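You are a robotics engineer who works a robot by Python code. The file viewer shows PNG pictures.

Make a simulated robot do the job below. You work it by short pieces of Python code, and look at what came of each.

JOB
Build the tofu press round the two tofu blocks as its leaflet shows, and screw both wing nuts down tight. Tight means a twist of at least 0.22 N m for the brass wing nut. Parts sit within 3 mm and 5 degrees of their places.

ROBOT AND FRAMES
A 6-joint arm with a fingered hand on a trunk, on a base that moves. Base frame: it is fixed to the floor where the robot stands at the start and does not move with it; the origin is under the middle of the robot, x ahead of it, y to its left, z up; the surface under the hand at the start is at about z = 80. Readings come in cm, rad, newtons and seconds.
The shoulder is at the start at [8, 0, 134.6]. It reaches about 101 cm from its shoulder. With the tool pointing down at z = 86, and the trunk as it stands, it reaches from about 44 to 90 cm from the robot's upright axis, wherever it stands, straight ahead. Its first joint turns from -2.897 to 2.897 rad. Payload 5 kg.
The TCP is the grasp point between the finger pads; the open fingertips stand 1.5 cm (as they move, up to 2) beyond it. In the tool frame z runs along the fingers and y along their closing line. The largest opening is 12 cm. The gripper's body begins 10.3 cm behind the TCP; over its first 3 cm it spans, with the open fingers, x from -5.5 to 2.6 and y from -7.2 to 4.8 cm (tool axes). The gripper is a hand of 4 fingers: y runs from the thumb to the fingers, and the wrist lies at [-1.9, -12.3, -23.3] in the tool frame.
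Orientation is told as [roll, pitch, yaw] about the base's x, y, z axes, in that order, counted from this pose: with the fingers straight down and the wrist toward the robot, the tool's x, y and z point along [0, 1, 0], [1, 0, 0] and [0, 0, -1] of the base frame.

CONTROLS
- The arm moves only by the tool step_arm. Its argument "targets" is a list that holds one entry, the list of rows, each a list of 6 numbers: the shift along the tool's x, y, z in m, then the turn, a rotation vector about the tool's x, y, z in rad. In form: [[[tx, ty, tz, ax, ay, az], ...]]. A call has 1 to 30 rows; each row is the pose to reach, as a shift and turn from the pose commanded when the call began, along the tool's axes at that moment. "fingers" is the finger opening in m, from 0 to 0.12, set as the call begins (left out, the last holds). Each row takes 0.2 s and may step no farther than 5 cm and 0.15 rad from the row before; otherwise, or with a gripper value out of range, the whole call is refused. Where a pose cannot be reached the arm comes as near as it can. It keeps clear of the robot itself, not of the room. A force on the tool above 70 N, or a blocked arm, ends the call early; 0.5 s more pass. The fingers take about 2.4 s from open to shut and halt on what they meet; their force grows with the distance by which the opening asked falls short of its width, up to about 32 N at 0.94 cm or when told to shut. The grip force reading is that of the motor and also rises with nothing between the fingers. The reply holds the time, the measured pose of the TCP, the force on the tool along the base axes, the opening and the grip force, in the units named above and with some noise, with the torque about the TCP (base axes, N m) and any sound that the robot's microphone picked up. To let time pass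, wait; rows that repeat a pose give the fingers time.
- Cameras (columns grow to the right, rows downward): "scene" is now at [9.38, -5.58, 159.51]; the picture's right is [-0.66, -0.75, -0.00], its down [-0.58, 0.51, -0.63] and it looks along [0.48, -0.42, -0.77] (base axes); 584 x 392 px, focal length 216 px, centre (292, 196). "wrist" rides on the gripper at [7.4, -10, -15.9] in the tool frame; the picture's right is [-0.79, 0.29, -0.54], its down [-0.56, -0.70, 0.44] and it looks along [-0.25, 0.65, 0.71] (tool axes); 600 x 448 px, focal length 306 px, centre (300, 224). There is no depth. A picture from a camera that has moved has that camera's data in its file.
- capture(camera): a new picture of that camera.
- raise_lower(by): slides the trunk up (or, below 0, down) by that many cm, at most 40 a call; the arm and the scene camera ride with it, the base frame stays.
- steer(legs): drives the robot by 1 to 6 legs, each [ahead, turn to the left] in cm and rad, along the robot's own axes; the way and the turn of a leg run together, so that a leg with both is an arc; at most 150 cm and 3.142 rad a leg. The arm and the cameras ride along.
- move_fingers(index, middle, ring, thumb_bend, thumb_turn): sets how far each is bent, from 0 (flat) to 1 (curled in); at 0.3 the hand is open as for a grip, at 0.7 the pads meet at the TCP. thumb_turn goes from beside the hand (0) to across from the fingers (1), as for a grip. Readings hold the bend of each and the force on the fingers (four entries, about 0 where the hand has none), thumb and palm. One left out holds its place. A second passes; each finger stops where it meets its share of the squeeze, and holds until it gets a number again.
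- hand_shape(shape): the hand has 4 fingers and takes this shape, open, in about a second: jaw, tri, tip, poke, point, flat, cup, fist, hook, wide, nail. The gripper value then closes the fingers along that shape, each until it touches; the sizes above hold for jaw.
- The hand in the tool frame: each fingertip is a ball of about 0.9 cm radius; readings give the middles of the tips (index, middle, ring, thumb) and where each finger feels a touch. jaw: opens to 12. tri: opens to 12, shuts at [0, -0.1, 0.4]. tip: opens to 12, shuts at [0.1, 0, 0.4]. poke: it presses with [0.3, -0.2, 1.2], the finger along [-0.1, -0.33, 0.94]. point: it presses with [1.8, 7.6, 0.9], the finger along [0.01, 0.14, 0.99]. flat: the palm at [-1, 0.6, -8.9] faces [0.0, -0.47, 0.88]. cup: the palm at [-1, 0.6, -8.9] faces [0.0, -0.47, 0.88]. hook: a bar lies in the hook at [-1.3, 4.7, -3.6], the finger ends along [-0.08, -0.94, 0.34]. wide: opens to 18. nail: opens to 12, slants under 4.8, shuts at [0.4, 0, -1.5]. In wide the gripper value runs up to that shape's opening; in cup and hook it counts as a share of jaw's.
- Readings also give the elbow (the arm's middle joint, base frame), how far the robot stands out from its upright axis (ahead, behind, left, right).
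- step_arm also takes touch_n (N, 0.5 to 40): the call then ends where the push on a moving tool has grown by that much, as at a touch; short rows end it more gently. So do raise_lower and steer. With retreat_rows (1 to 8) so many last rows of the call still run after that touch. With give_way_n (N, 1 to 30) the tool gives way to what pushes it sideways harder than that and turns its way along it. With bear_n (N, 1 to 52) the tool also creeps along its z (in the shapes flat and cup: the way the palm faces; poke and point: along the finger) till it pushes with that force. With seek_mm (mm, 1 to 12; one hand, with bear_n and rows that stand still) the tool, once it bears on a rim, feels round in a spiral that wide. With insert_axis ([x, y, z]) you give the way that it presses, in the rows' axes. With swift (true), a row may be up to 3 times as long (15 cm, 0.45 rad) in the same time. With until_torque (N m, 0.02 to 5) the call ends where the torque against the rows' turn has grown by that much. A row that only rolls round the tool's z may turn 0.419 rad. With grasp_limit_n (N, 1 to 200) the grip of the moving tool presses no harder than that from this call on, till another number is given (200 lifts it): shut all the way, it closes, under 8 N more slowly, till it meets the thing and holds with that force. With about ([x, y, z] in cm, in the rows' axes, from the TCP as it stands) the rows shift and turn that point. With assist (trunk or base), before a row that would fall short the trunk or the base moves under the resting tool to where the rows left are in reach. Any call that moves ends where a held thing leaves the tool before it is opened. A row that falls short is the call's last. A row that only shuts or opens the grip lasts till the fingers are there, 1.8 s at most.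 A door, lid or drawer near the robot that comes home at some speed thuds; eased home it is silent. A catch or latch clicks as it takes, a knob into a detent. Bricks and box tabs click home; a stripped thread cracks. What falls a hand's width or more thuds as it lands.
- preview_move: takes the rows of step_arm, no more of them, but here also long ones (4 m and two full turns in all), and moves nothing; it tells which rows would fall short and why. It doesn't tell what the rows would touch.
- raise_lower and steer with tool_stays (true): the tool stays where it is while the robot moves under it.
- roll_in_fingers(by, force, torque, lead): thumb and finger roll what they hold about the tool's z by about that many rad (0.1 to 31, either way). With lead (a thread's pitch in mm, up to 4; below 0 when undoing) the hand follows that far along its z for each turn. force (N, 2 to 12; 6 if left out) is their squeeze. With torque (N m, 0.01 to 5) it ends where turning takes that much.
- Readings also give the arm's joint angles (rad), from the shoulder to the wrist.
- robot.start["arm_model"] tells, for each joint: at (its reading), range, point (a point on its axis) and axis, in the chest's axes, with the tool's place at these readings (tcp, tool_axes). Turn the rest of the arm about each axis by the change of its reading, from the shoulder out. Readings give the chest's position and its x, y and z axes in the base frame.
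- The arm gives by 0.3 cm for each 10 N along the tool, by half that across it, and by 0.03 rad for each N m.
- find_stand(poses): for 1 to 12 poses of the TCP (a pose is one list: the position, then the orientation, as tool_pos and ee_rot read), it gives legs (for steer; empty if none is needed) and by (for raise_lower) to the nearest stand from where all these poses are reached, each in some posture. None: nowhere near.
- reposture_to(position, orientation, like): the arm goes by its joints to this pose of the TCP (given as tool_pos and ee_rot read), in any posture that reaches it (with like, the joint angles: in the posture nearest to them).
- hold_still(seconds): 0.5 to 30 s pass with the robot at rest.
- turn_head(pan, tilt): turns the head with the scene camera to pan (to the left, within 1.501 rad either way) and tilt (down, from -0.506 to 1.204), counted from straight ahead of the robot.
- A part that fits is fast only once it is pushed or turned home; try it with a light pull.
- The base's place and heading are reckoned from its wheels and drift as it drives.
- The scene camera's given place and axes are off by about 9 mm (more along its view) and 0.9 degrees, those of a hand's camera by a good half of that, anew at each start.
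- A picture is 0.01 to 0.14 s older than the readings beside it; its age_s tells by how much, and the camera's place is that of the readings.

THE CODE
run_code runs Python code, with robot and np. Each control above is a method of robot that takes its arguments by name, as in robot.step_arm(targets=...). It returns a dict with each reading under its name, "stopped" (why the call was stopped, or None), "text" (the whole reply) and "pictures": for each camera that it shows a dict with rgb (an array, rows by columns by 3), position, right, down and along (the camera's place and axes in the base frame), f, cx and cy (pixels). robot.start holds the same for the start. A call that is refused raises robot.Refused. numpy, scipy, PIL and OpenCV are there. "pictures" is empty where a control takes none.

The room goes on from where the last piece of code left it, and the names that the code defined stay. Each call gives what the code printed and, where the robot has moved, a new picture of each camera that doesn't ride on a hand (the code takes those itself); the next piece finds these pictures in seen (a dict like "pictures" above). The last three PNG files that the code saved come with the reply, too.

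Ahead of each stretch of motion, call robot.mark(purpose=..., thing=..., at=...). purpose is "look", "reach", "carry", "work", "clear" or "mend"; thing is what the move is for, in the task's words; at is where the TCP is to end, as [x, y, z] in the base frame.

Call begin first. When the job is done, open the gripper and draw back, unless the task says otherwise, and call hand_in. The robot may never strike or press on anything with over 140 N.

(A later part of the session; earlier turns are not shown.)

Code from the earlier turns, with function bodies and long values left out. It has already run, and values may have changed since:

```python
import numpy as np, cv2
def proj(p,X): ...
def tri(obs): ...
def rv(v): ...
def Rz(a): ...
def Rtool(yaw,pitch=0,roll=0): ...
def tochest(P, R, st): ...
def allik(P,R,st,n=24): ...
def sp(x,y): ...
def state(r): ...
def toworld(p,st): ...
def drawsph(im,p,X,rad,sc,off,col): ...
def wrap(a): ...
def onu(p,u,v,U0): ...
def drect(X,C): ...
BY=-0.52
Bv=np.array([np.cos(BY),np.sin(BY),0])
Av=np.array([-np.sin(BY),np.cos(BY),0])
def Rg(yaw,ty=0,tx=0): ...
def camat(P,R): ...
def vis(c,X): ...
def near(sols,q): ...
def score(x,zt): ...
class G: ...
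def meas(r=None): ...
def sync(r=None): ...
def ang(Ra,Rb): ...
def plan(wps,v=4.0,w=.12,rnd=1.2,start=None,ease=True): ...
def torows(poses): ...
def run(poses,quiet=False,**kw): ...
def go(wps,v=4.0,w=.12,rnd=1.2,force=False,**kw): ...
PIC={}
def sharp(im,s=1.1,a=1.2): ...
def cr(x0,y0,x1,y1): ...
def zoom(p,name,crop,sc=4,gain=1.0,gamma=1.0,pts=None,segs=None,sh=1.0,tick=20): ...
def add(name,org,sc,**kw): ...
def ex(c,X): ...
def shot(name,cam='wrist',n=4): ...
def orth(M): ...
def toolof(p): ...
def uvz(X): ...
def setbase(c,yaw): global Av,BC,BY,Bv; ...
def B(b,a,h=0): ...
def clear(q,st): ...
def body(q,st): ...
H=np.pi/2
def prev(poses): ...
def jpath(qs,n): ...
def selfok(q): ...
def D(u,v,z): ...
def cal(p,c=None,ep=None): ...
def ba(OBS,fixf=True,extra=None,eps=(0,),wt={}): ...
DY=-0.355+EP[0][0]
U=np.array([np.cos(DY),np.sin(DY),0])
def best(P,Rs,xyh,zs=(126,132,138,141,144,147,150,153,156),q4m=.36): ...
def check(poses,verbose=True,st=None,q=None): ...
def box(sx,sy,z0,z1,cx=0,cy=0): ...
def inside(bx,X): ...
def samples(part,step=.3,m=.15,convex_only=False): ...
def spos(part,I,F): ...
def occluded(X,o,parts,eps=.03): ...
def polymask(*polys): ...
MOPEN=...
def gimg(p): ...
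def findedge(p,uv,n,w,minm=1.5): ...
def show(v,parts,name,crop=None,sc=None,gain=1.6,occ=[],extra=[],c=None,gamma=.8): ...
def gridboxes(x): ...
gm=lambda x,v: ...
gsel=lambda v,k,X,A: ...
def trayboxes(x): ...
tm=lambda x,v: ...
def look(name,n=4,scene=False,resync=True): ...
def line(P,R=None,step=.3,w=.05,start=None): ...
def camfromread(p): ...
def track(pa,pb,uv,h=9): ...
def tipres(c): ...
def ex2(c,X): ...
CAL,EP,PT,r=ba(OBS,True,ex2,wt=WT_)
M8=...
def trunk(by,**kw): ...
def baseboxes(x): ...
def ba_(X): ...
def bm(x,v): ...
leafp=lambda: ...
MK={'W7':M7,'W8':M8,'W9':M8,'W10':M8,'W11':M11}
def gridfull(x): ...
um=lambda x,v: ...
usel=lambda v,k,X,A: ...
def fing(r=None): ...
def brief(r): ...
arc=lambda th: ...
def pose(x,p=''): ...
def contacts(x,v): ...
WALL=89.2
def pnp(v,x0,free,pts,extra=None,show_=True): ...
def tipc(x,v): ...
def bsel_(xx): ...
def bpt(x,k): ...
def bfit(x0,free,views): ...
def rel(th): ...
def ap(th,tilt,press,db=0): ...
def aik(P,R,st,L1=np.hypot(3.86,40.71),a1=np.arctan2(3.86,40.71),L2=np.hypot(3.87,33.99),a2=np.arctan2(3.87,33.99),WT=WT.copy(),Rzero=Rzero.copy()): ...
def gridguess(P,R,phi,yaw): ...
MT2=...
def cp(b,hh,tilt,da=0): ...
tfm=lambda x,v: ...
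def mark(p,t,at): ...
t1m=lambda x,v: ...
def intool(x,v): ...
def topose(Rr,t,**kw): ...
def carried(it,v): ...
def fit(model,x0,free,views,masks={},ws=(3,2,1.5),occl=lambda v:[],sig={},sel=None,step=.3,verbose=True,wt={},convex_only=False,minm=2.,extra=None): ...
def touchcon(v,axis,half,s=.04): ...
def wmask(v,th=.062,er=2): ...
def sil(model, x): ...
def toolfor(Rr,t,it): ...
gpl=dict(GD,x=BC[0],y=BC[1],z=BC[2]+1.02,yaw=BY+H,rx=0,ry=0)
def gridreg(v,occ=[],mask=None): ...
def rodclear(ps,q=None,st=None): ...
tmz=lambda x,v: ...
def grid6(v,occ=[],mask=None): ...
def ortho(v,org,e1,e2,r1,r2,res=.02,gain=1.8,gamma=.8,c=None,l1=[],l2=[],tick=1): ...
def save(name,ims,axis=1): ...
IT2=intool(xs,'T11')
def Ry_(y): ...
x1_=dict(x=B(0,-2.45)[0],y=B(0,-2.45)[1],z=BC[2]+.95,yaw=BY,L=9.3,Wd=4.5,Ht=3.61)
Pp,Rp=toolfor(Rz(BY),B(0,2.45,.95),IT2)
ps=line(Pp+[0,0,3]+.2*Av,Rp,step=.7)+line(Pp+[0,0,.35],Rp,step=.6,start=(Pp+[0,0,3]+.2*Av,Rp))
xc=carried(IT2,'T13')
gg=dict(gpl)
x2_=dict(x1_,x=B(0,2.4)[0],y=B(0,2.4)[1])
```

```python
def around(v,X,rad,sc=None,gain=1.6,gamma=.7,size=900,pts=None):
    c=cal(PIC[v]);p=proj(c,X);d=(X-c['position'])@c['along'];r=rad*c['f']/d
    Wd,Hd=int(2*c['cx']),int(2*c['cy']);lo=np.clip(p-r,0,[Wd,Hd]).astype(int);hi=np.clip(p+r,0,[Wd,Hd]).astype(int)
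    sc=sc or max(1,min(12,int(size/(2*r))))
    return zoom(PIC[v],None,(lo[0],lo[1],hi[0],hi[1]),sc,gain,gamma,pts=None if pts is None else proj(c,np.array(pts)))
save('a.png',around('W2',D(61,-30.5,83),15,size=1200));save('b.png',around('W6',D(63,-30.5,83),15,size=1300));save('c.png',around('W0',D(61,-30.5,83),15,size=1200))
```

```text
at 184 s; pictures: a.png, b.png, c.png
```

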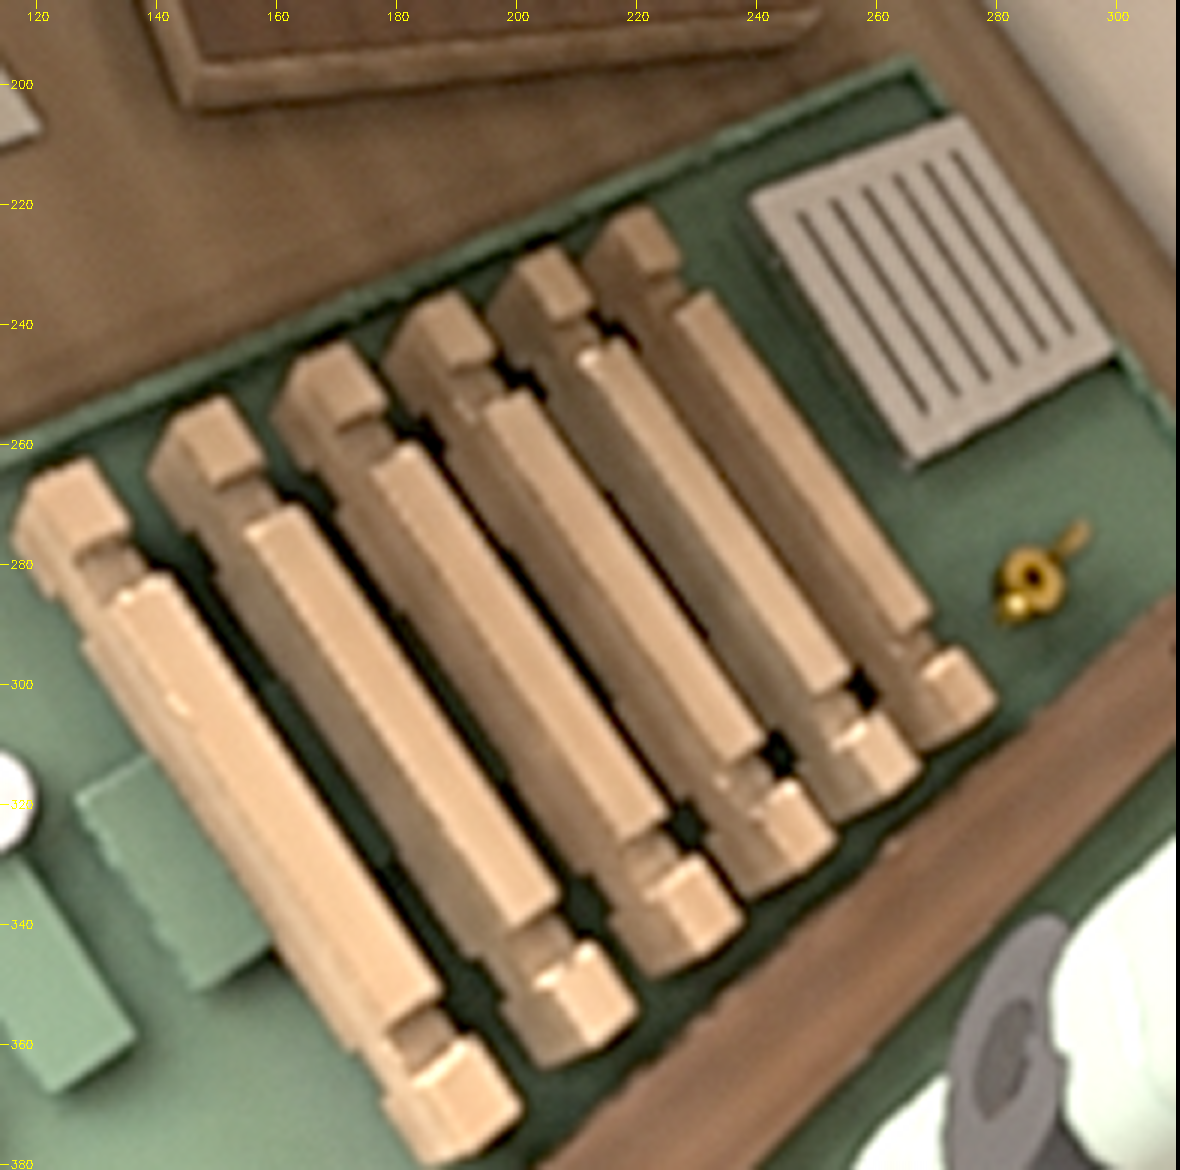

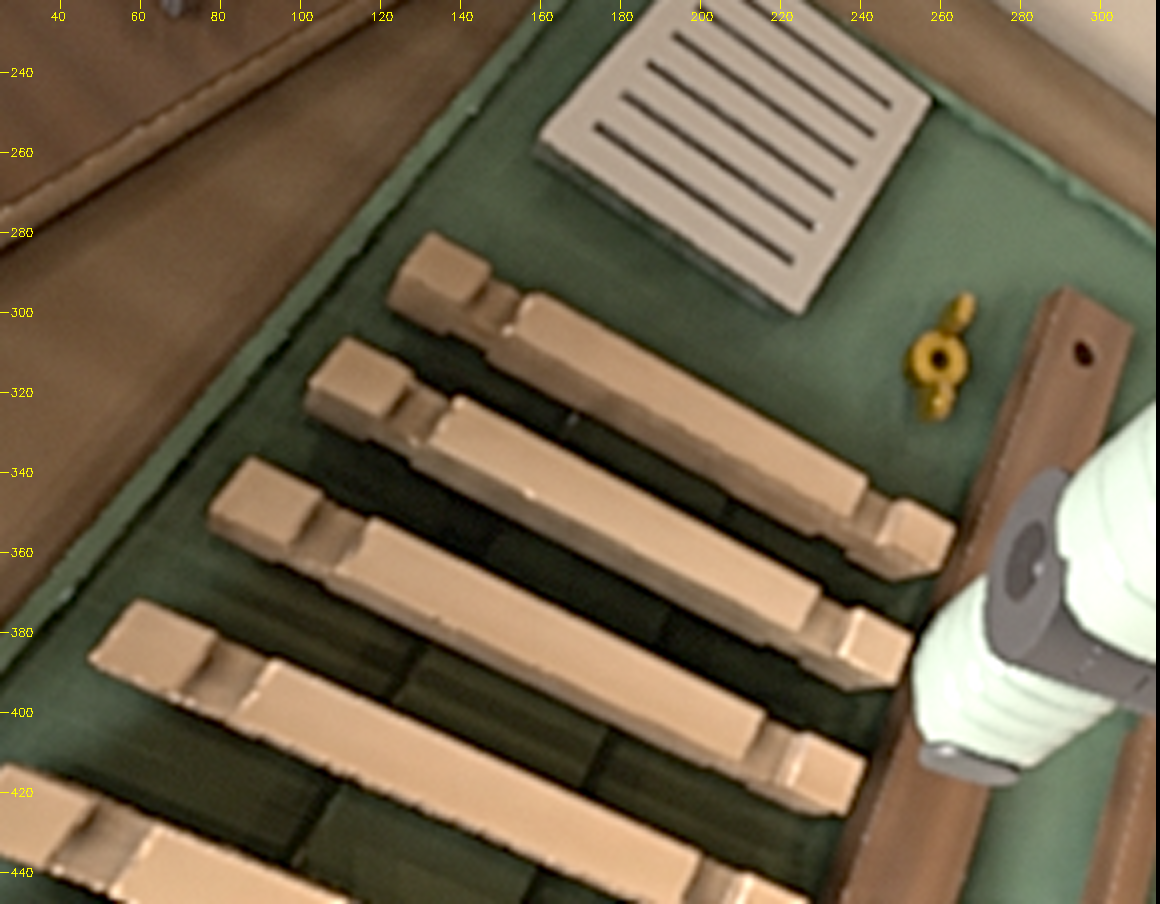

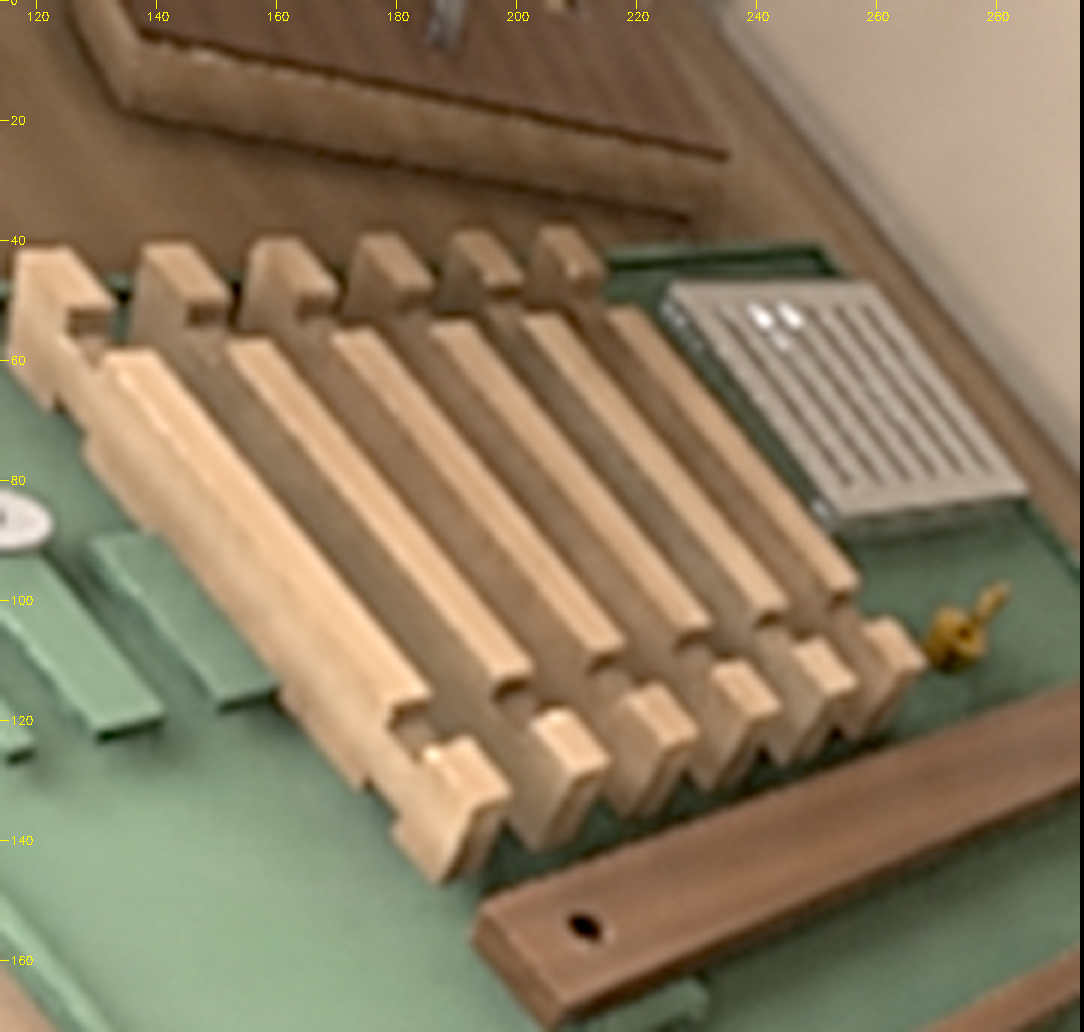

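```python
def logboxes(x):
    L,w,h,nd,nw,p=[x[k] for k in('L','w','h','nd','nw','p')]
    e=(L/2+p+nw/2)/2;el=L/2-p-nw/2
    return [box(2*p-nw,w,0,h),box(el,w,0,h,e),box(el,w,0,h,-e),box(nw,w,nd,h-nd,p),box(nw,w,nd,h-nd,-p)]
def rack(x,v,ids=range(6)):
    return [(Rz(x['%dyaw'%i]),D(x['%du'%i],x['%dv'%i],x['z']),logboxes(x)) for i in ids]
X,e=tri([(cal(PIC['L1']),130,123.5),(cal(PIC['W6']),133,280),(cal(PIC['W2']),221,220),(cal(PIC['W0']),209,37.5)]);print(uvz(X),e)
X,e=tri([(cal(PIC['L1']),267.5,241),(cal(PIC['W6']),263.5,355.5),(cal(PIC['W2']),280,303),(cal(PIC['W0']),268,110)]);print(uvz(X),e)
X,e=tri([(cal(PIC['L1']),200,397),(cal(PIC['W2']),201,371),(cal(PIC['W0']),199,132)]);print(uvz(X),e)
X,e=tri([(cal(PIC['W2']),186,380.5),(cal(PIC['W0']),187.5,147.5)]);print(uvz(X),e)
```

```text
[ 68.3  -22.35  84.19] [array([-1.3, -1.6]), array([-0.3,  0.7]), array([0.9, 0.6]), array([-0.2, -0.1])]
[ 68.12 -39.33  84.26] [array([-0.3, -0. ]), array([-0.1, -0.1]), array([0. , 0.3]), array([ 0.2, -0.2])]
[ 52.33 -39.24  84.1 ] [array([-1.3,  0.6]), array([0.1, 0.2]), array([ 0.7, -0.1])]
[ 51.21 -39.22  80.94] [array([ 0.1, -0. ]), array([-0.1, -0. ])]
at 184 s; pictures: none, as the robot has not moved
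```

```python
lg=dict(L=17.0,w=1.2,h=3.2,nd=.8,nw=1.3,p=6.06,z=81.0)
for i in range(6): lg.update({'%du'%i:51.75+i*3.17,'%dv'%i:-30.8,'%dyaw'%i:DY+H})
free=[k for k in lg]
sg={k:.3 for k in free if 'yaw' not in k};sg.update({k:.02 for k in free if 'yaw' in k})
for v in ['L1','W2','W6','W0','W4']: MK.setdefault(v,MOPEN)
lg=fit(rack,lg,free,['L1','W2','W6','W0'],MK,ws=(3,2,1.5,1.2),sig=sg,wt={'W0':.5})
show('L1',rack(lg,0),'a.png',gain=1.3);show('W2',rack(lg,0),'b.png',gain=1.3);show('W6',rack(lg,0),'c.png',gain=1.3)
```

```text
L=17.024(0.038) w=1.260(0.011) h=3.142(0.044) nd=0.807(0.044) nw=1.296(0.029) p=6.093(0.016) z=80.900(0.046) 0u=51.807(0.012) 0v=-30.700(0.042) 0yaw=1.196(0.003) 1u=54.994(0.012) 1v=-30.723(0.028) 1yaw=1.195(0.002) 2u=58.178(0.013) 2v=-30.744(0.027) 2yaw=1.195(0.002) 3u=61.372(0.013) 3v=-30.794(0.027) 3yaw=1.194(0.002) 4u=64.560(0.016) 4v=-30.810(0.025) 4yaw=1.194(0.002) 5u=67.759(0.019) 5v=-30.831(0.027) 5yaw=1.195(0.003) {'L1': (1152, 0.23), 'W2': (1387, 0.29), 'W6': (955, 0.23), 'W0': (1138, 0.23)}
at 184 s; pictures: a.png, b.png, c.png
```

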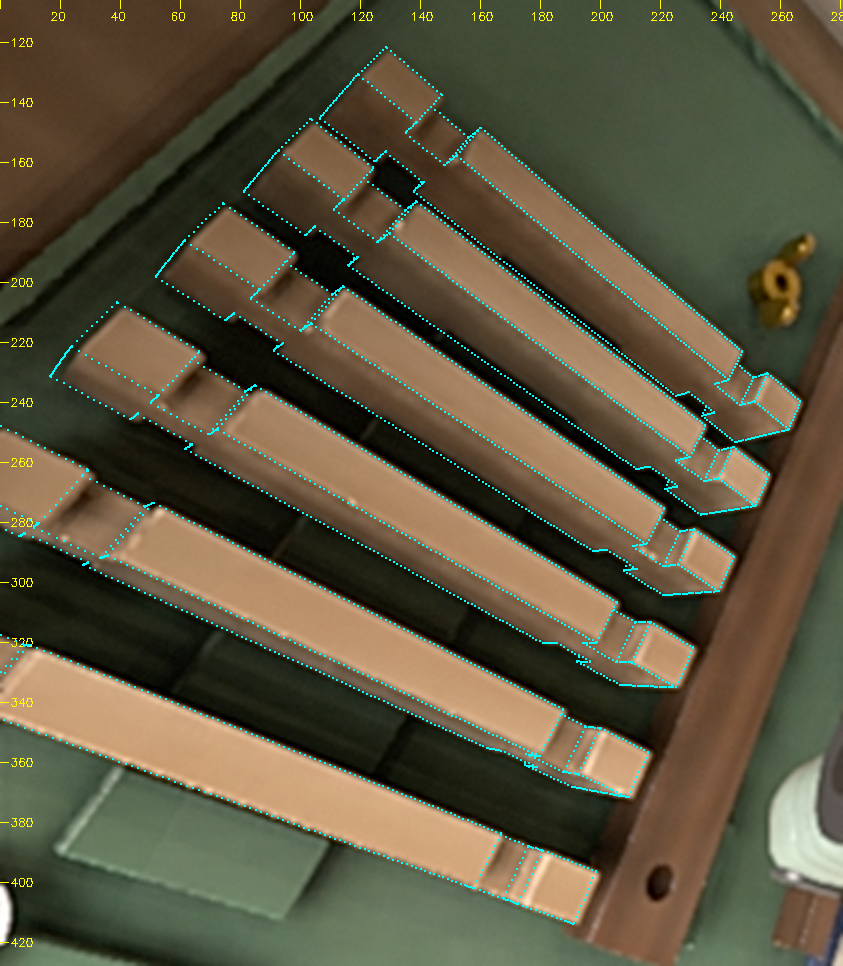

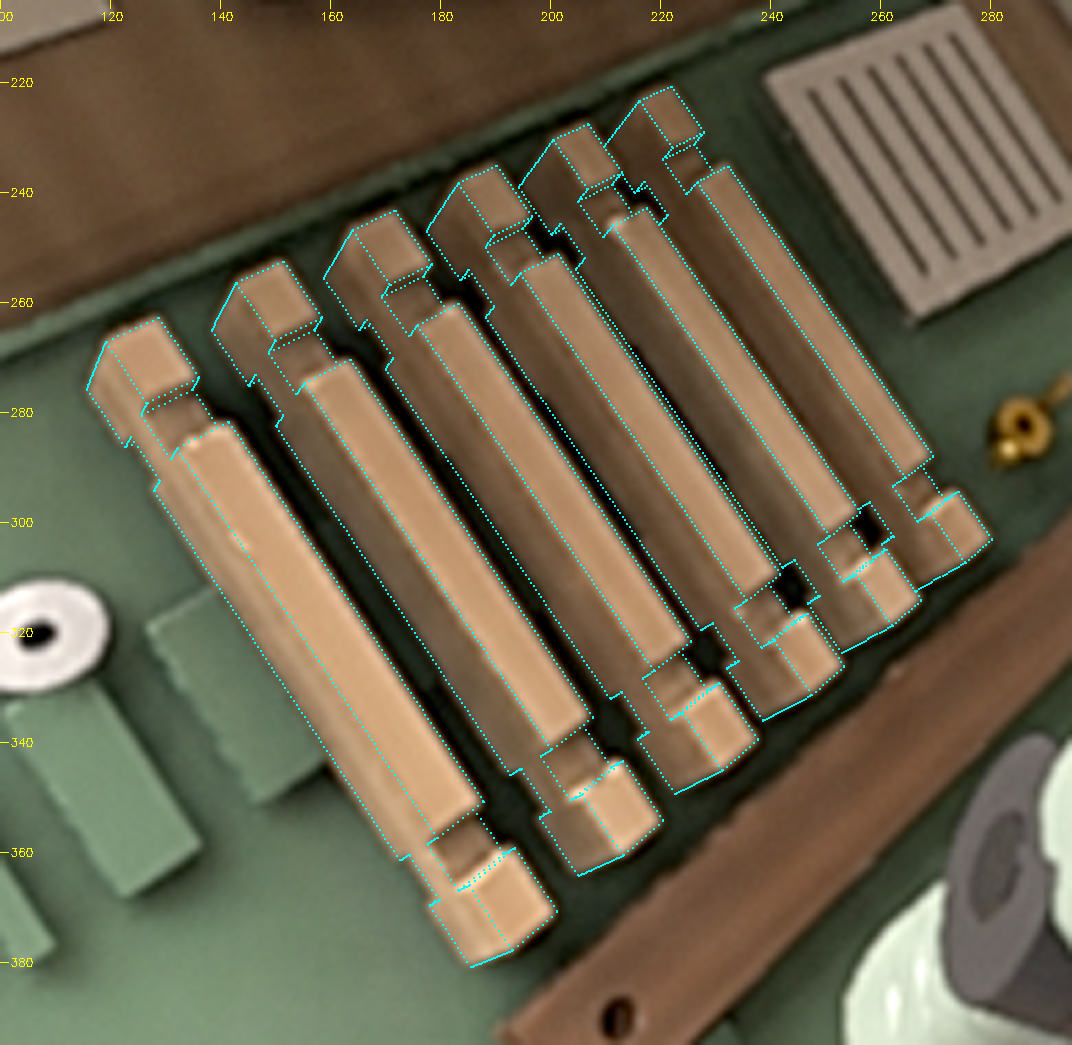

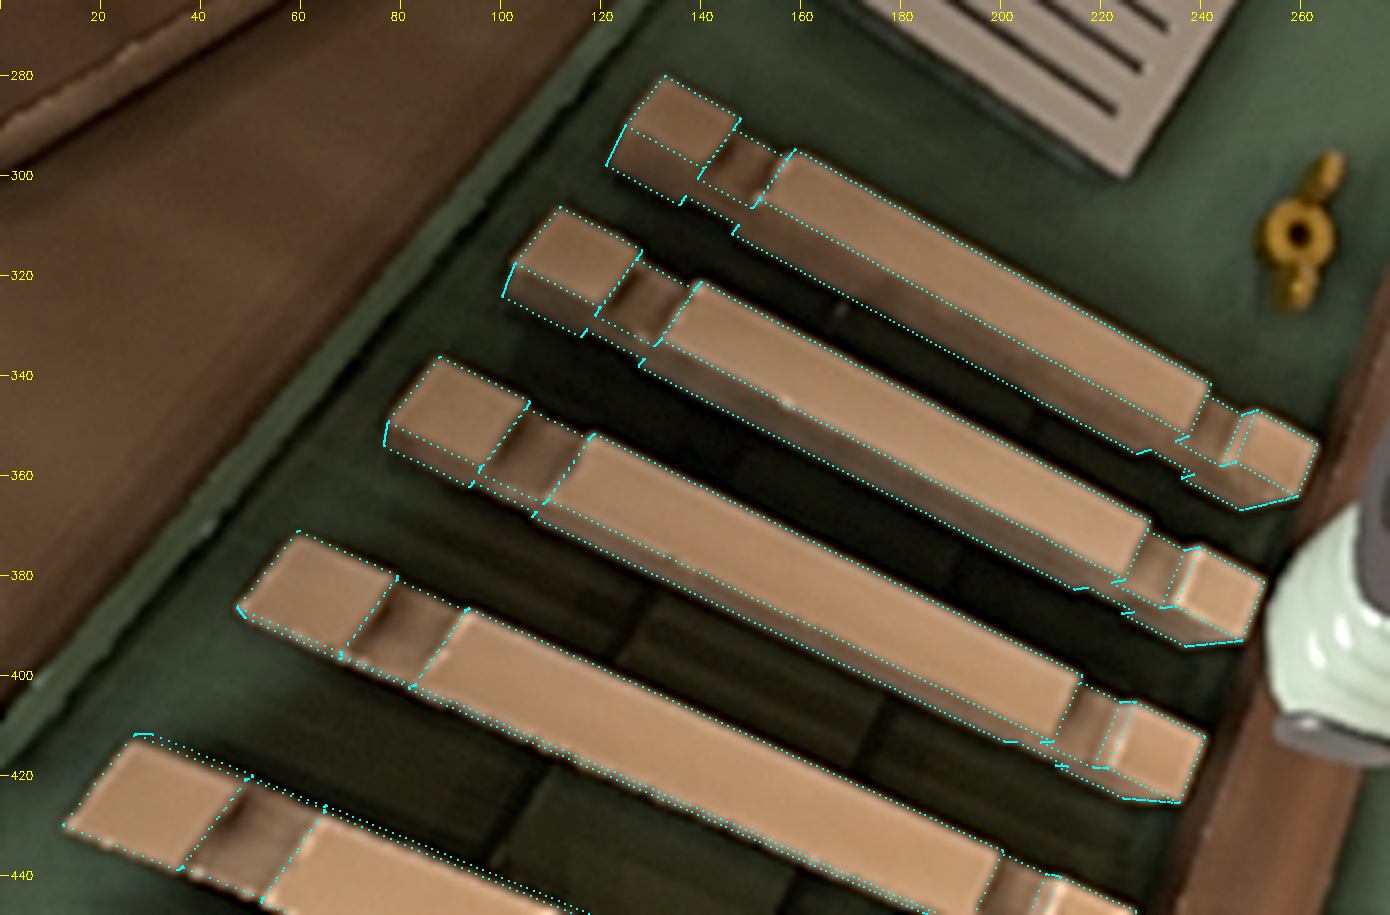

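```python
def rigid(parts,c):
    def m(x,v):
        Rr=rv([x['ax'],x['ay'],x['az']]);t=np.array([x['tx'],x['ty'],x['tz']])
        return [(Rr@p[0],Rr@(p[1]-c)+c+t,p[2]) for p in parts]
    return m
Z6=dict(ax=0,ay=0,az=0,tx=0,ty=0,tz=0);SG6=dict(ax=.02,ay=.02,az=.02,tx=.5,ty=.5,tz=.5)
rk=rigid(rack(lg,0),D(60,-30.8,83))
for v in ['L1','W6','W4','W2']:
    y=fit(rk,Z6,list(Z6),[v],MK,ws=(5,4,3,2,1.5),sig=SG6)
    y3=fit(rk,Z6,['tx','ty','tz'],[v],MK,ws=(5,4,3,2,1.5),sig=SG6)
    if v=='L1': show('L1',rk(y,0),'a.png',gain=1.3);show('L1',rk(y3,0),'b.png',gain=1.3)
print(CAL,EP)
```

```text
ax=0.001(0.005) ay=-0.001(0.004) az=0.002(0.002) tx=-0.036(0.010) ty=-0.126(0.015) tz=-0.002(0.034) {'L1': (1284, 0.2)}
tx=-0.033(0.009) ty=-0.118(0.014) tz=-0.003(0.029) {'L1': (1276, 0.21)}
ax=0.002(0.009) ay=0.001(0.006) az=0.001(0.002) tx=-0.019(0.012) ty=0.020(0.018) tz=0.123(0.074) {'W6': (1000, 0.2)}
tx=-0.018(0.012) ty=0.023(0.017) tz=0.110(0.068) {'W6': (996, 0.21)}
ax=0.003(0.008) ay=-0.001(0.006) az=-0.000(0.002) tx=0.004(0.012) ty=0.030(0.017) tz=0.019(0.070) {'W4': (999, 0.19)}
tx=0.004(0.012) ty=0.031(0.017) tz=0.018(0.065) {'W4': (999, 0.2)}
ax=0.001(0.008) ay=0.001(0.006) az=-0.002(0.003) tx=0.012(0.043) ty=0.055(0.021) tz=-0.027(0.090) {'W2': (1419, 0.25)}
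tx=0.020(0.037) ty=0.055(0.021) tz=-0.042(0.079) {'W2': (1415, 0.26)}
{'w': array([-0.61,  0.44, -0.17, -0.  , -0.  , -0.  ,  0.  , -0.  ]), 's': array([ 0.25, -0.39,  1.85, -0.01,  0.  ,  0.01,  0.  , -0.  ])} {0: array([-0.02, -0.1 , -0.11,  0.03]), 1: array([0., 0., 0., 0.]), 2: array([0., 0., 0., 0.])}
at 184 s; pictures: a.png, b.png
```

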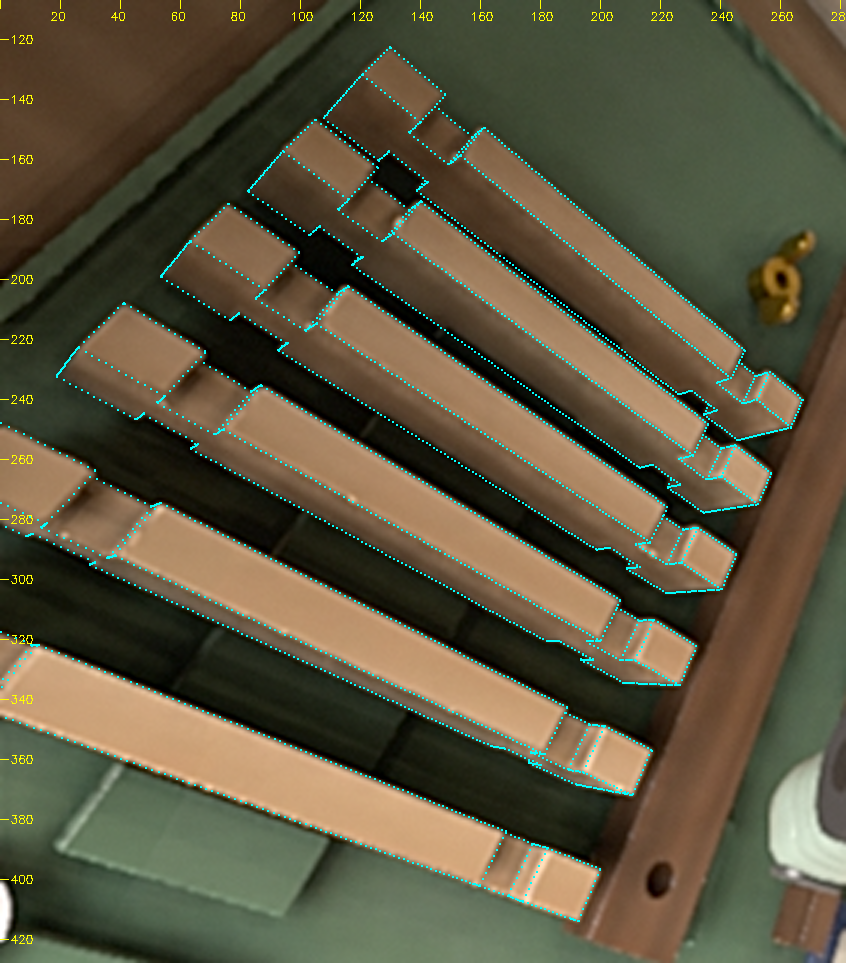

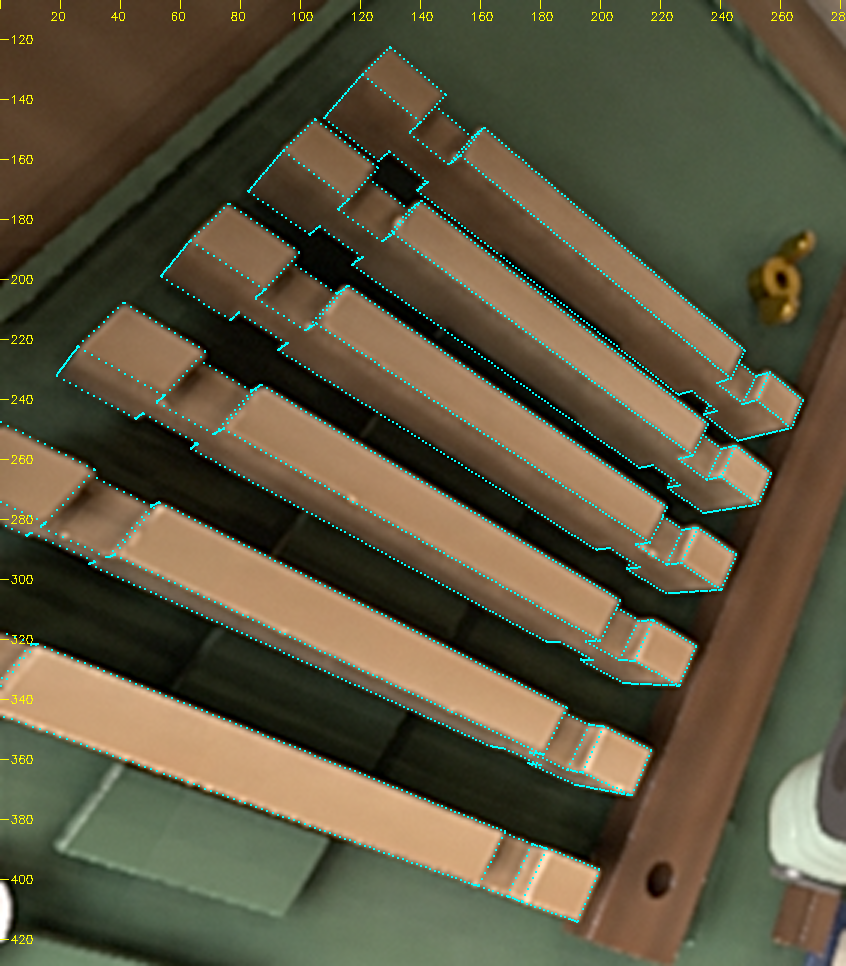

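```python
def withoff(model):
    def m(x,v):
        t=np.array([x.get('%s_%s'%(v,k),0) for k in 'xyz'])
        return [(p[0],p[1]+t,p[2]) for p in model(x,v)]
    return m
def offs(x,views,s=.08):
    x=dict(x);ks=['%s_%s'%(v,k) for v in views for k in 'xyz']
    for k in ks: x.setdefault(k,0.)
    return x,ks,{k:s for k in ks}
vs=['L1','W2','W6','W4','W0']
x,ks,s2=offs(lg,vs);x['L1_y']=-.12
lg2=fit(withoff(rack),x,free+ks,vs,MK,ws=(3,2,1.5,1.2),sig={**sg,**s2},wt={'W0':.5},step=.2)
show('L1',withoff(rack)(lg2,'L1'),'a.png',crop=(0,110,170,320),gain=1.3)
```

```text
L=16.998(0.043) w=1.262(0.008) h=3.160(0.033) nd=0.803(0.032) nw=1.267(0.017) p=6.077(0.016) z=80.866(0.088) 0u=51.781(0.038) 0v=-30.713(0.044) 0yaw=1.195(0.002) 1u=54.975(0.039) 1v=-30.717(0.039) 1yaw=1.195(0.002) 2u=58.173(0.041) 2v=-30.751(0.038) 2yaw=1.195(0.001) 3u=61.373(0.045) 3v=-30.766(0.038) 3yaw=1.194(0.001) 4u=64.563(0.050) 4v=-30.783(0.038) 4yaw=1.194(0.002) 5u=67.763(0.055) 5v=-30.807(0.038) 5yaw=1.194(0.002) L1_x=-0.020(0.038) L1_y=-0.142(0.039) L1_z=-0.027(0.047) W2_x=0.025(0.046) W2_y=0.040(0.038) W2_z=-0.031(0.058) W6_x=-0.014(0.042) W6_y=0.006(0.037) W6_z=0.061(0.055) W4_x=0.005(0.042) W4_y=0.020(0.037) W4_z=0.006(0.055) W0_x=0.004(0.069) W0_y=-0.038(0.048) W0_z=-0.012(0.062) {'L1': (1902, 0.18), 'W2': (2099, 0.25), 'W6': (1444, 0.18), 'W4': (1459, 0.19), 'W0': (1709, 0.19)}
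at 184 s; pictures: a.png
```

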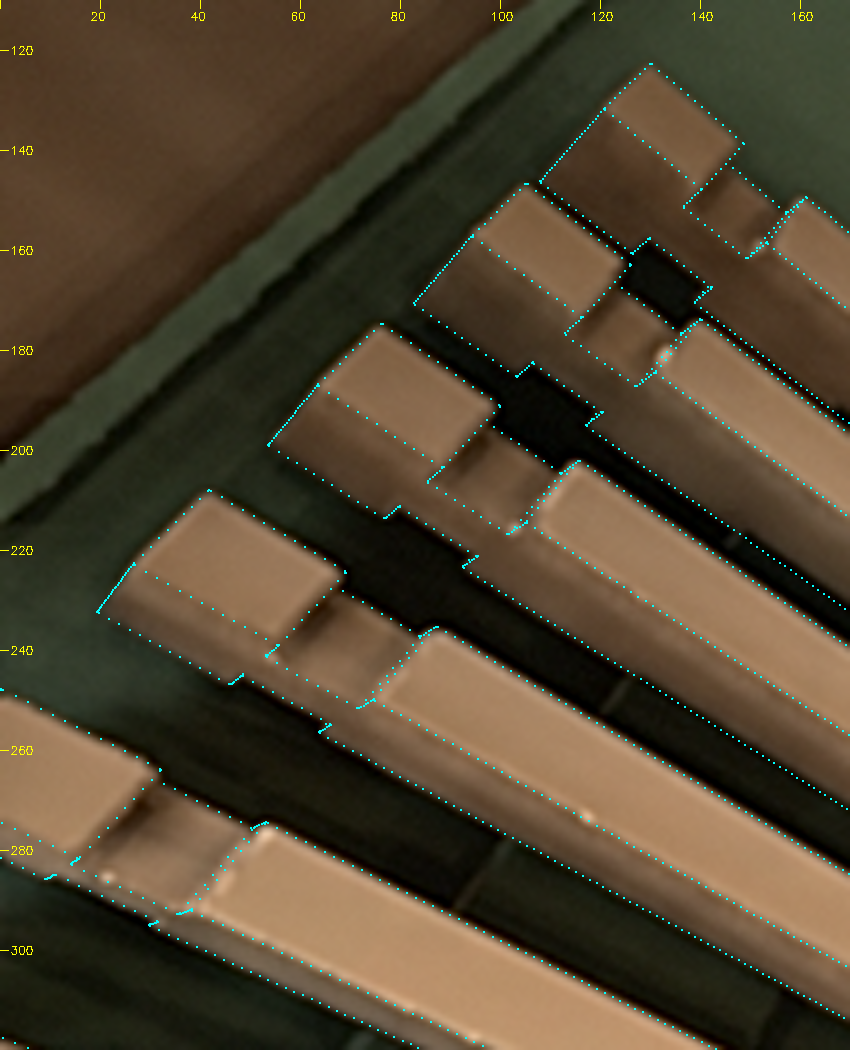

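```python
lg={k:v for k,v in lg2.items() if '_' not in k}
for v in PIC:
    p=PIC[v]
    if 'r' in p: print(v,p['r']['shape'],p['r']['gripper_width'],p['r']['bend'],p['r']['fingertips'])
```

```text
W8 tri 11.1 [0.33, 0.33, 0.95, 0.32, 0.97] [[1.2, 6.45, 0.46], [-1.06, 6.34, 0.48], [-3.27, -0.82, -6.54], [-0.01, -6.61, 0.37]]
W9 tri 8.8 [0.41, 0.41, 0.99, 0.4, 0.99] [[1.12, 5.18, 0.49], [-1.11, 5.31, 0.45], [-3.33, -0.63, -7.2], [-0.04, -5.28, 0.42]]
W10 tri 9.34 [0.39, 0.38, 1.0, 0.4, 0.98] [[1.01, 5.57, 0.48], [-1.19, 5.62, 0.53], [-3.35, -0.5, -7.71], [0.1, -5.39, 0.39]]
W11 tri 8.59 [0.42, 0.42, 0.95, 0.41, 0.99] [[1.24, 5.11, 0.45], [-1.16, 5.05, 0.41], [-3.28, -0.83, -6.54], [0.04, -5.18, 0.47]]
W12 tip 11.16 [0.32, 0.93, 0.95, 0.33, 0.97] [[0.04, 6.42, 0.43], [-1.21, -0.41, -5.57], [-3.28, -0.83, -6.54], [-0.01, -6.54, 0.38]]
W13 tip 11.16 [0.32, 0.93, 0.95, 0.33, 0.97] [[0.04, 6.42, 0.43], [-1.21, -0.41, -5.57], [-3.28, -0.83, -6.54], [-0.01, -6.54, 0.38]]
W14 tip 9.25 [0.4, 1.0, 1.0, 0.38, 0.98] [[0.04, 5.45, 0.52], [-1.21, -0.24, -6.9], [-3.41, -0.52, -7.81], [0.03, -5.7, 0.45]]
W15 tip 9.25 [0.4, 1.0, 1.0, 0.38, 0.98] [[0.04, 5.45, 0.52], [-1.21, -0.24, -6.9], [-3.41, -0.52, -7.81], [0.03, -5.7, 0.45]]
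W16 tip 9.37 [0.4, 1.0, 1.0, 0.38, 0.99] [[0.04, 5.45, 0.52], [-1.21, -0.24, -6.9], [-3.41, -0.52, -7.81], [0.03, -5.7, 0.45]]
W17 tip 9.37 [0.4, 1.0, 1.0, 0.38, 0.99] [[0.04, 5.45, 0.52], [-1.21, -0.24, -6.9], [-3.41, -0.52, -7.81], [0.03, -5.7, 0.45]]
W18 tip 9.37 [0.4, 1.0, 1.0, 0.38, 0.99] [[-0.06, 5.28, 0.51], [-1.21, -0.24, -6.9], [-3.41, -0.52, -7.81], [0.03, -5.7, 0.45]]
W19 tip 9.22 [0.39, 1.0, 1.0, 0.39, 0.99] [[-0.11, 5.43, 0.55], [-1.21, -0.24, -6.9], [-3.41, -0.52, -7.81], [-0.01, -5.57, 0.44]]
W20 tip 9.21 [0.39, 1.0, 1.0, 0.39, 0.99] [[0.03, 5.41, 0.51], [-1.21, -0.24, -6.9], [-3.41, -0.52, -7.81], [0.02, -5.68, 0.26]]
W21 tip 9.23 [0.39, 1.0, 1.0, 0.39, 0.99] [[0.03, 5.41, 0.51], [-1.21, -0.24, -6.9], [-3.41, -0.52, -7.81], [0.02, -5.68, 0.26]]
W22 tip 9.23 [0.39, 1.0, 1.0, 0.39, 0.99] [[0.03, 5.41, 0.51], [-1.21, -0.24, -6.9], [-3.41, -0.52, -7.81], [0.07, -5.75, 0.3]]
W23 tip 9.23 [0.39, 1.0, 1.0, 0.39, 0.99] [[-0.03, 5.37, 0.52], [-1.21, -0.24, -6.9], [-3.41, -0.52, -7.81], [-0.03, -5.68, 0.34]]
W24 tip 9.32 [0.39, 1.0, 1.0, 0.39, 0.99] [[-0.16, 5.38, 0.53], [-1.21, -0.24, -6.9], [-3.41, -0.52, -7.81], [-0.11, -5.72, 0.39]]
W25 tip 10.49 [0.34, 0.93, 0.95, 0.35, 0.98] [[-0.01, 6.2, 0.53], [-1.24, -0.4, -5.64], [-3.35, -0.82, -6.46], [-0.03, -6.33, 0.25]]
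T1 tri 10.85 [0.34, 0.34, 0.95, 0.35, 0.98] [[1.03, 6.32, 0.48], [-1.07, 6.27, 0.5], [-3.35, -0.82, -6.46], [-0.02, -6.37, 0.21]]
T2 tri 10.85 [0.34, 0.34, 0.95, 0.35, 0.98] [[1.03, 6.32, 0.48], [-1.07, 6.27, 0.5], [-3.35, -0.82, -6.46], [-0.02, -6.37, 0.21]]
T3 tri 9.24 [0.39, 0.39, 1.0, 0.4, 0.99] [[1.13, 5.52, 0.45], [-1.1, 5.57, 0.52], [-3.35, -0.5, -7.83], [0.02, -5.42, 0.46]]
T4 tri 9.24 [0.39, 0.39, 1.0, 0.4, 0.99] [[1.17, 5.46, 0.45], [-1.08, 5.5, 0.44], [-3.35, -0.5, -7.83], [0.02, -5.42, 0.46]]
T5 tri 8.94 [0.39, 0.39, 1.0, 0.41, 0.99] [[1.04, 5.54, 0.52], [-1.08, 5.5, 0.44], [-3.35, -0.5, -7.83], [-0.11, -5.39, 0.36]]
T6 tri 9.09 [0.39, 0.39, 1.0, 0.41, 0.99] [[1.04, 5.54, 0.52], [-1.08, 5.5, 0.44], [-3.35, -0.5, -7.83], [-0.16, -5.4, 0.41]]
T7 tri 10.73 [0.34, 0.34, 0.95, 0.35, 0.98] [[1.14, 6.34, 0.49], [-1.2, 6.32, 0.5], [-3.31, -0.93, -6.57], [0.01, -6.41, 0.28]]
T8 tri 9.22 [0.39, 0.39, 1.0, 0.4, 0.99] [[1.05, 5.51, 0.51], [-1.09, 5.53, 0.52], [-3.29, -0.55, -7.74], [-0.05, -5.5, 0.4]]
T9 tri 9.24 [0.39, 0.39, 1.0, 0.39, 0.99] [[1.05, 5.51, 0.51], [-1.09, 5.53, 0.52], [-3.31, -0.5, -7.66], [-0.05, -5.5, 0.4]]
L1 tri 10.8 [0.34, 0.34, 0.95, 0.34, 0.98] [[1.03, 6.28, 0.5], [-1.12, 6.27, 0.46], [-3.36, -0.79, -6.49], [-0.02, -6.44, 0.39]]
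T10 tri 10.8 [0.34, 0.34, 0.95, 0.34, 0.98] [[1.03, 6.28, 0.5], [-1.12, 6.27, 0.46], [-3.36, -0.79, -6.49], [-0.02, -6.44, 0.39]]
T11 tri 8.99 [0.4, 0.4, 1.0, 0.41, 0.98] [[1.06, 5.33, 0.55], [-1.08, 5.39, 0.49], [-3.26, -0.63, -7.73], [0.09, -5.48, 0.47]]
T12 tri 9.26 [0.4, 0.4, 1.0, 0.39, 0.98] [[1.06, 5.33, 0.55], [-1.08, 5.39, 0.49], [-3.26, -0.48, -7.78], [0.09, -5.48, 0.47]]
T13 tri 9.08 [0.4, 0.4, 1.0, 0.4, 0.99] [[1.06, 5.33, 0.55], [-1.22, 5.36, 0.63], [-3.26, -0.48, -7.78], [0.02, -5.41, 0.39]]
T14 tri 10.73 [0.34, 0.34, 0.95, 0.35, 0.98] [[1.1, 6.28, 0.49], [-1.1, 6.25, 0.52], [-3.27, -0.81, -6.62], [-0.02, -6.41, 0.26]]
at 184 s; pictures: none, as the robot has not moved
```

```python
def boxdist(Xl,lo,hi): return np.linalg.norm(np.maximum(0,np.maximum(np.array(lo)-Xl,Xl-np.array(hi))),axis=-1)
RODP=np.array([[*PT[k][:2],z] for k in('rodR','rodL') for z in np.arange(83,96.7,.5)]+[[*PT[k][:2],96.6] for k in('rodR','rodL')])
HB=[([-6,-7.2,-15.5],[2.9,5,-8]),([-5,-5.5,-8],[2.9,5,-4])]
def handrod(P,R):
    Xl=(RODP-P)@R
    d=min(boxdist(Xl,*b).min() for b in HB)
    d=min(d,np.linalg.norm(Xl-[7.4,-10,-15.9],axis=1).min()-3,np.linalg.norm(Xl-[3.5,-9,-16.5],axis=1).min()-2.5,np.linalg.norm(Xl-[-1.5,-7.5,-17.3],axis=1).min()-4.3)
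    return d-.4
def handwall(P,R):
    C=np.array([[b[i][0],b[j][1],b[k][2]] for b in HB for i in(0,1) for j in(0,1) for k in(0,1)])
    return WALL-((P+C@R.T)@U).max()
xyh=state(G.last)[1][:3]
def scan(name,P,yaw,tys=(-.4,-.2,0,.2),txs=(0,.15,.3),zs=(141,144,147,150,153,156)):
    print(name)
    for tx in txs:
        o=[]
        for ty in tys:
            R=Rg(yaw,ty,tx);b=best(P,[R],xyh,zs)
            o.append('ty%+.2f c%5.1f z%s rod%4.1f wall%4.1f'%(ty,b[0],b[1],handrod(P,R),handwall(P,R)))
        print('  tx%.2f'%tx,' | '.join(o))
scan('L1 back, left end, thumb front',B(6.07,6.4,2.0),BY)
scan('L1 back, right end, thumb front',B(6.07,-6.4,2.0),BY)
scan('L1 front, left end, thumb front',B(-6.07,7.6,2.6),BY)
scan('L1 front, right end, thumb front',B(-6.07,-7.6,2.6),BY)
scan('L1 front, right end, thumb back',B(-6.07,-6.4,2.0),BY+2*H)
scan('L1 front, left end, thumb back',B(-6.07,6.4,2.0),BY+2*H)
scan('L2 left, back end, thumb right',B(7.6,6.07,4.2),BY+H)
scan('L2 right, back end, thumb right',B(7.6,-6.07,4.2),BY+H)
scan('L2 left, front end, thumb right',B(-7.6,6.07,4.2),BY+H)
scan('L2 right, front end, thumb right',B(-7.6,-6.07,4.2),BY+H)
```

```text
L1 back, left end, thumb front
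  tx0.00 ty-0.40 c -1.7 z141 rod-0.4 wall 1.3 | ty-0.20 c  1.6 z150 rod-0.2 wall 2.0 | ty+0.00 c  1.9 z153 rod 2.2 wall 2.7 | ty+0.20 c  2.2 z156 rod 3.1 wall 2.9
  tx0.15 ty-0.40 c-99.0 zNone rod-0.3 wall-0.8 | ty-0.20 c  0.8 z147 rod 0.2 wall-0.2 | ty+0.00 c  1.1 z150 rod 2.2 wall 0.5 | ty+0.20 c  1.3 z156 rod 3.4 wall 1.2
  tx0.30 ty-0.40 c-99.0 zNone rod 1.1 wall-2.7 | ty-0.20 c  0.1 z141 rod 1.3 wall-2.1 | ty+0.00 c  0.3 z147 rod 2.6 wall-1.5 | ty+0.20 c  0.5 z153 rod 3.8 wall-0.9
L1 back, right end, thumb front
  tx0.00 ty-0.40 c  2.4 z156 rod 2.1 wall 4.3 | ty-0.20 c  0.3 z156 rod 0.8 wall 5.0 | ty+0.00 c -0.9 z156 rod-0.4 wall 5.7 | ty+0.20 c -0.8 z156 rod-0.4 wall 5.9
  tx0.15 ty-0.40 c  3.4 z153 rod 1.8 wall 2.2 | ty-0.20 c  3.3 z156 rod 1.0 wall 2.8 | ty+0.00 c  1.6 z156 rod-0.3 wall 3.5 | ty+0.20 c  1.7 z156 rod-0.3 wall 4.2
  tx0.30 ty-0.40 c  2.9 z150 rod 1.6 wall 0.3 | ty-0.20 c  3.1 z153 rod 1.7 wall 0.9 | ty+0.00 c  3.3 z156 rod 1.1 wall 1.5 | ty+0.20 c  3.5 z156 rod 1.1 wall 2.1
L1 front, left end, thumb front
  tx0.00 ty-0.40 c -1.0 z153 rod 0.8 wall12.9 | ty-0.20 c -1.3 z156 rod 0.8 wall13.5 | ty+0.00 c -2.1 z156 rod 1.4 wall14.2 | ty+0.20 c -3.3 z156 rod 2.2 wall14.4
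  tx0.15 ty-0.40 c  0.6 z150 rod-0.4 wall10.7 | ty-0.20 c  1.6 z156 rod-0.4 wall11.4 | ty+0.00 c  0.2 z156 rod 1.0 wall12.0 | ty+0.20 c -1.2 z156 rod 1.8 wall12.7
  tx0.30 ty-0.40 c  1.8 z147 rod-0.4 wall 8.8 | ty-0.20 c  2.8 z153 rod-0.4 wall 9.4 | ty+0.00 c  2.4 z156 rod 1.0 wall10.0 | ty+0.20 c  0.5 z156 rod 1.6 wall10.6
L1 front, right end, thumb front
  tx0.00 ty-0.40 c -3.7 z156 rod 1.2 wall16.4 | ty-0.20 c -3.7 z147 rod 0.7 wall17.1 | ty+0.00 c -4.1 z141 rod 0.7 wall17.8 | ty+0.20 c -4.9 z156 rod 0.7 wall18.0
  tx0.15 ty-0.40 c -1.5 z156 rod 0.7 wall14.3 | ty-0.20 c -1.2 z156 rod-0.4 wall14.9 | ty+0.00 c -1.2 z156 rod-0.4 wall15.6 | ty+0.20 c -2.3 z156 rod-0.4 wall16.3
  tx0.30 ty-0.40 c  0.3 z156 rod 0.2 wall12.4 | ty-0.20 c  0.3 z156 rod-0.4 wall12.9 | ty+0.00 c -0.1 z156 rod-0.4 wall13.6 | ty+0.20 c -0.3 z156 rod-0.4 wall14.2
L1 front, right end, thumb back
  tx0.00 ty-0.40 c  4.5 z150 rod-0.4 wall15.5 | ty-0.20 c  4.7 z150 rod-0.3 wall15.0 | ty+0.00 c  3.5 z147 rod 2.1 wall14.6 | ty+0.20 c-99.0 zNone rod 3.1 wall13.9
  tx0.15 ty-0.40 c  5.4 z156 rod-0.2 wall16.8 | ty-0.20 c  5.8 z156 rod 0.3 wall16.3 | ty+0.00 c  5.1 z153 rod 2.2 wall15.9 | ty+0.20 c  2.0 z147 rod 3.4 wall15.5
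  tx0.30 ty-0.40 c  3.2 z156 rod 1.2 wall18.3 | ty-0.20 c  2.7 z156 rod 1.4 wall17.7 | ty+0.00 c  4.1 z156 rod 2.6 wall17.2 | ty+0.20 c  4.2 z153 rod 3.8 wall16.8
L1 front, left end, thumb back
  tx0.00 ty-0.40 c  3.5 z144 rod 2.2 wall12.5 | ty-0.20 c-99.0 zNone rod 0.8 wall12.0 | ty+0.00 c-99.0 zNone rod-0.4 wall11.6 | ty+0.20 c-99.0 zNone rod-0.4 wall10.9
  tx0.15 ty-0.40 c  4.2 z150 rod 1.7 wall13.8 | ty-0.20 c  4.8 z147 rod 1.1 wall13.3 | ty+0.00 c  3.6 z141 rod-0.1 wall12.9 | ty+0.20 c-99.0 zNone rod-0.1 wall12.5
  tx0.30 ty-0.40 c  5.9 z156 rod 1.6 wall15.2 | ty-0.20 c  6.3 z153 rod 1.9 wall14.7 | ty+0.00 c  4.4 z147 rod 1.2 wall14.2 | ty+0.20 c-99.0 zNone rod 1.2 wall13.8
L2 left, back end, thumb right
  tx0.00 ty-0.40 c  3.7 z156 rod 0.5 wall 2.7 | ty-0.20 c  2.5 z150 rod 2.3 wall 1.5 | ty+0.00 c  1.1 z141 rod 4.3 wall-0.2 | ty+0.20 c-99.0 zNone rod 5.1 wall-3.1
  tx0.15 ty-0.40 c  3.2 z156 rod-0.1 wall 2.3 | ty-0.20 c  2.1 z150 rod 2.2 wall 1.1 | ty+0.00 c  0.7 z141 rod 4.2 wall-0.7 | ty+0.20 c-99.0 zNone rod 4.9 wall-3.4
  tx0.30 ty-0.40 c  2.8 z153 rod-0.1 wall 1.8 | ty-0.20 c  1.8 z150 rod 2.2 wall 0.6 | ty+0.00 c -0.2 z141 rod 4.2 wall-1.2 | ty+0.20 c-99.0 zNone rod 4.7 wall-3.7
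L2 right, back end, thumb right
  tx0.00 ty-0.40 c  5.4 z156 rod-0.1 wall 5.5 | ty-0.20 c  5.3 z156 rod 2.2 wall 4.3 | ty+0.00 c  3.9 z153 rod 4.2 wall 2.7 | ty+0.20 c -0.1 z144 rod 5.1 wall-0.2
  tx0.15 ty-0.40 c  4.0 z156 rod 0.0 wall 5.1 | ty-0.20 c  5.0 z153 rod 2.2 wall 3.9 | ty+0.00 c  3.5 z153 rod 4.2 wall 2.1 | ty+0.20 c -1.2 z141 rod 5.3 wall-0.6
  tx0.30 ty-0.40 c  3.4 z156 rod 1.3 wall 4.7 | ty-0.20 c  4.7 z153 rod 2.6 wall 3.5 | ty+0.00 c  2.6 z150 rod 4.4 wall 1.7 | ty+0.20 c -2.3 z141 rod 5.6 wall-0.8
L2 left, front end, thumb right
  tx0.00 ty-0.40 c -2.1 z156 rod 4.3 wall17.5 | ty-0.20 c -0.5 z156 rod 3.1 wall16.3 | ty+0.00 c  0.9 z156 rod 1.5 wall14.6 | ty+0.20 c  3.3 z156 rod 0.5 wall11.7
  tx0.15 ty-0.40 c -0.8 z156 rod 3.9 wall17.0 | ty-0.20 c  0.9 z156 rod 2.8 wall15.8 | ty+0.00 c  2.5 z156 rod 1.3 wall14.1 | ty+0.20 c  5.4 z156 rod-0.4 wall11.4
  tx0.30 ty-0.40 c -0.1 z156 rod 3.6 wall16.6 | ty-0.20 c  1.2 z156 rod 2.7 wall15.4 | ty+0.00 c  3.5 z156 rod 1.3 wall13.6 | ty+0.20 c  5.2 z153 rod-0.4 wall11.1
L2 right, front end, thumb right
  tx0.00 ty-0.40 c -2.0 z156 rod 4.2 wall20.3 | ty-0.20 c -0.8 z141 rod 3.0 wall19.1 | ty+0.00 c  1.0 z141 rod 1.3 wall17.4 | ty+0.20 c  3.3 z156 rod-0.4 wall14.6
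  tx0.15 ty-0.40 c -2.5 z156 rod 4.6 wall19.9 | ty-0.20 c -1.3 z156 rod 3.2 wall18.7 | ty+0.00 c  0.6 z150 rod 1.3 wall16.9 | ty+0.20 c  3.3 z156 rod-0.4 wall14.2
  tx0.30 ty-0.40 c -2.6 z141 rod 5.0 wall19.5 | ty-0.20 c -1.3 z147 rod 3.7 wall18.3 | ty+0.00 c  0.7 z153 rod 1.7 wall16.4 | ty+0.20 c  3.6 z156 rod 0.9 wall14.0
at 184 s; pictures: none, as the robot has not moved
```

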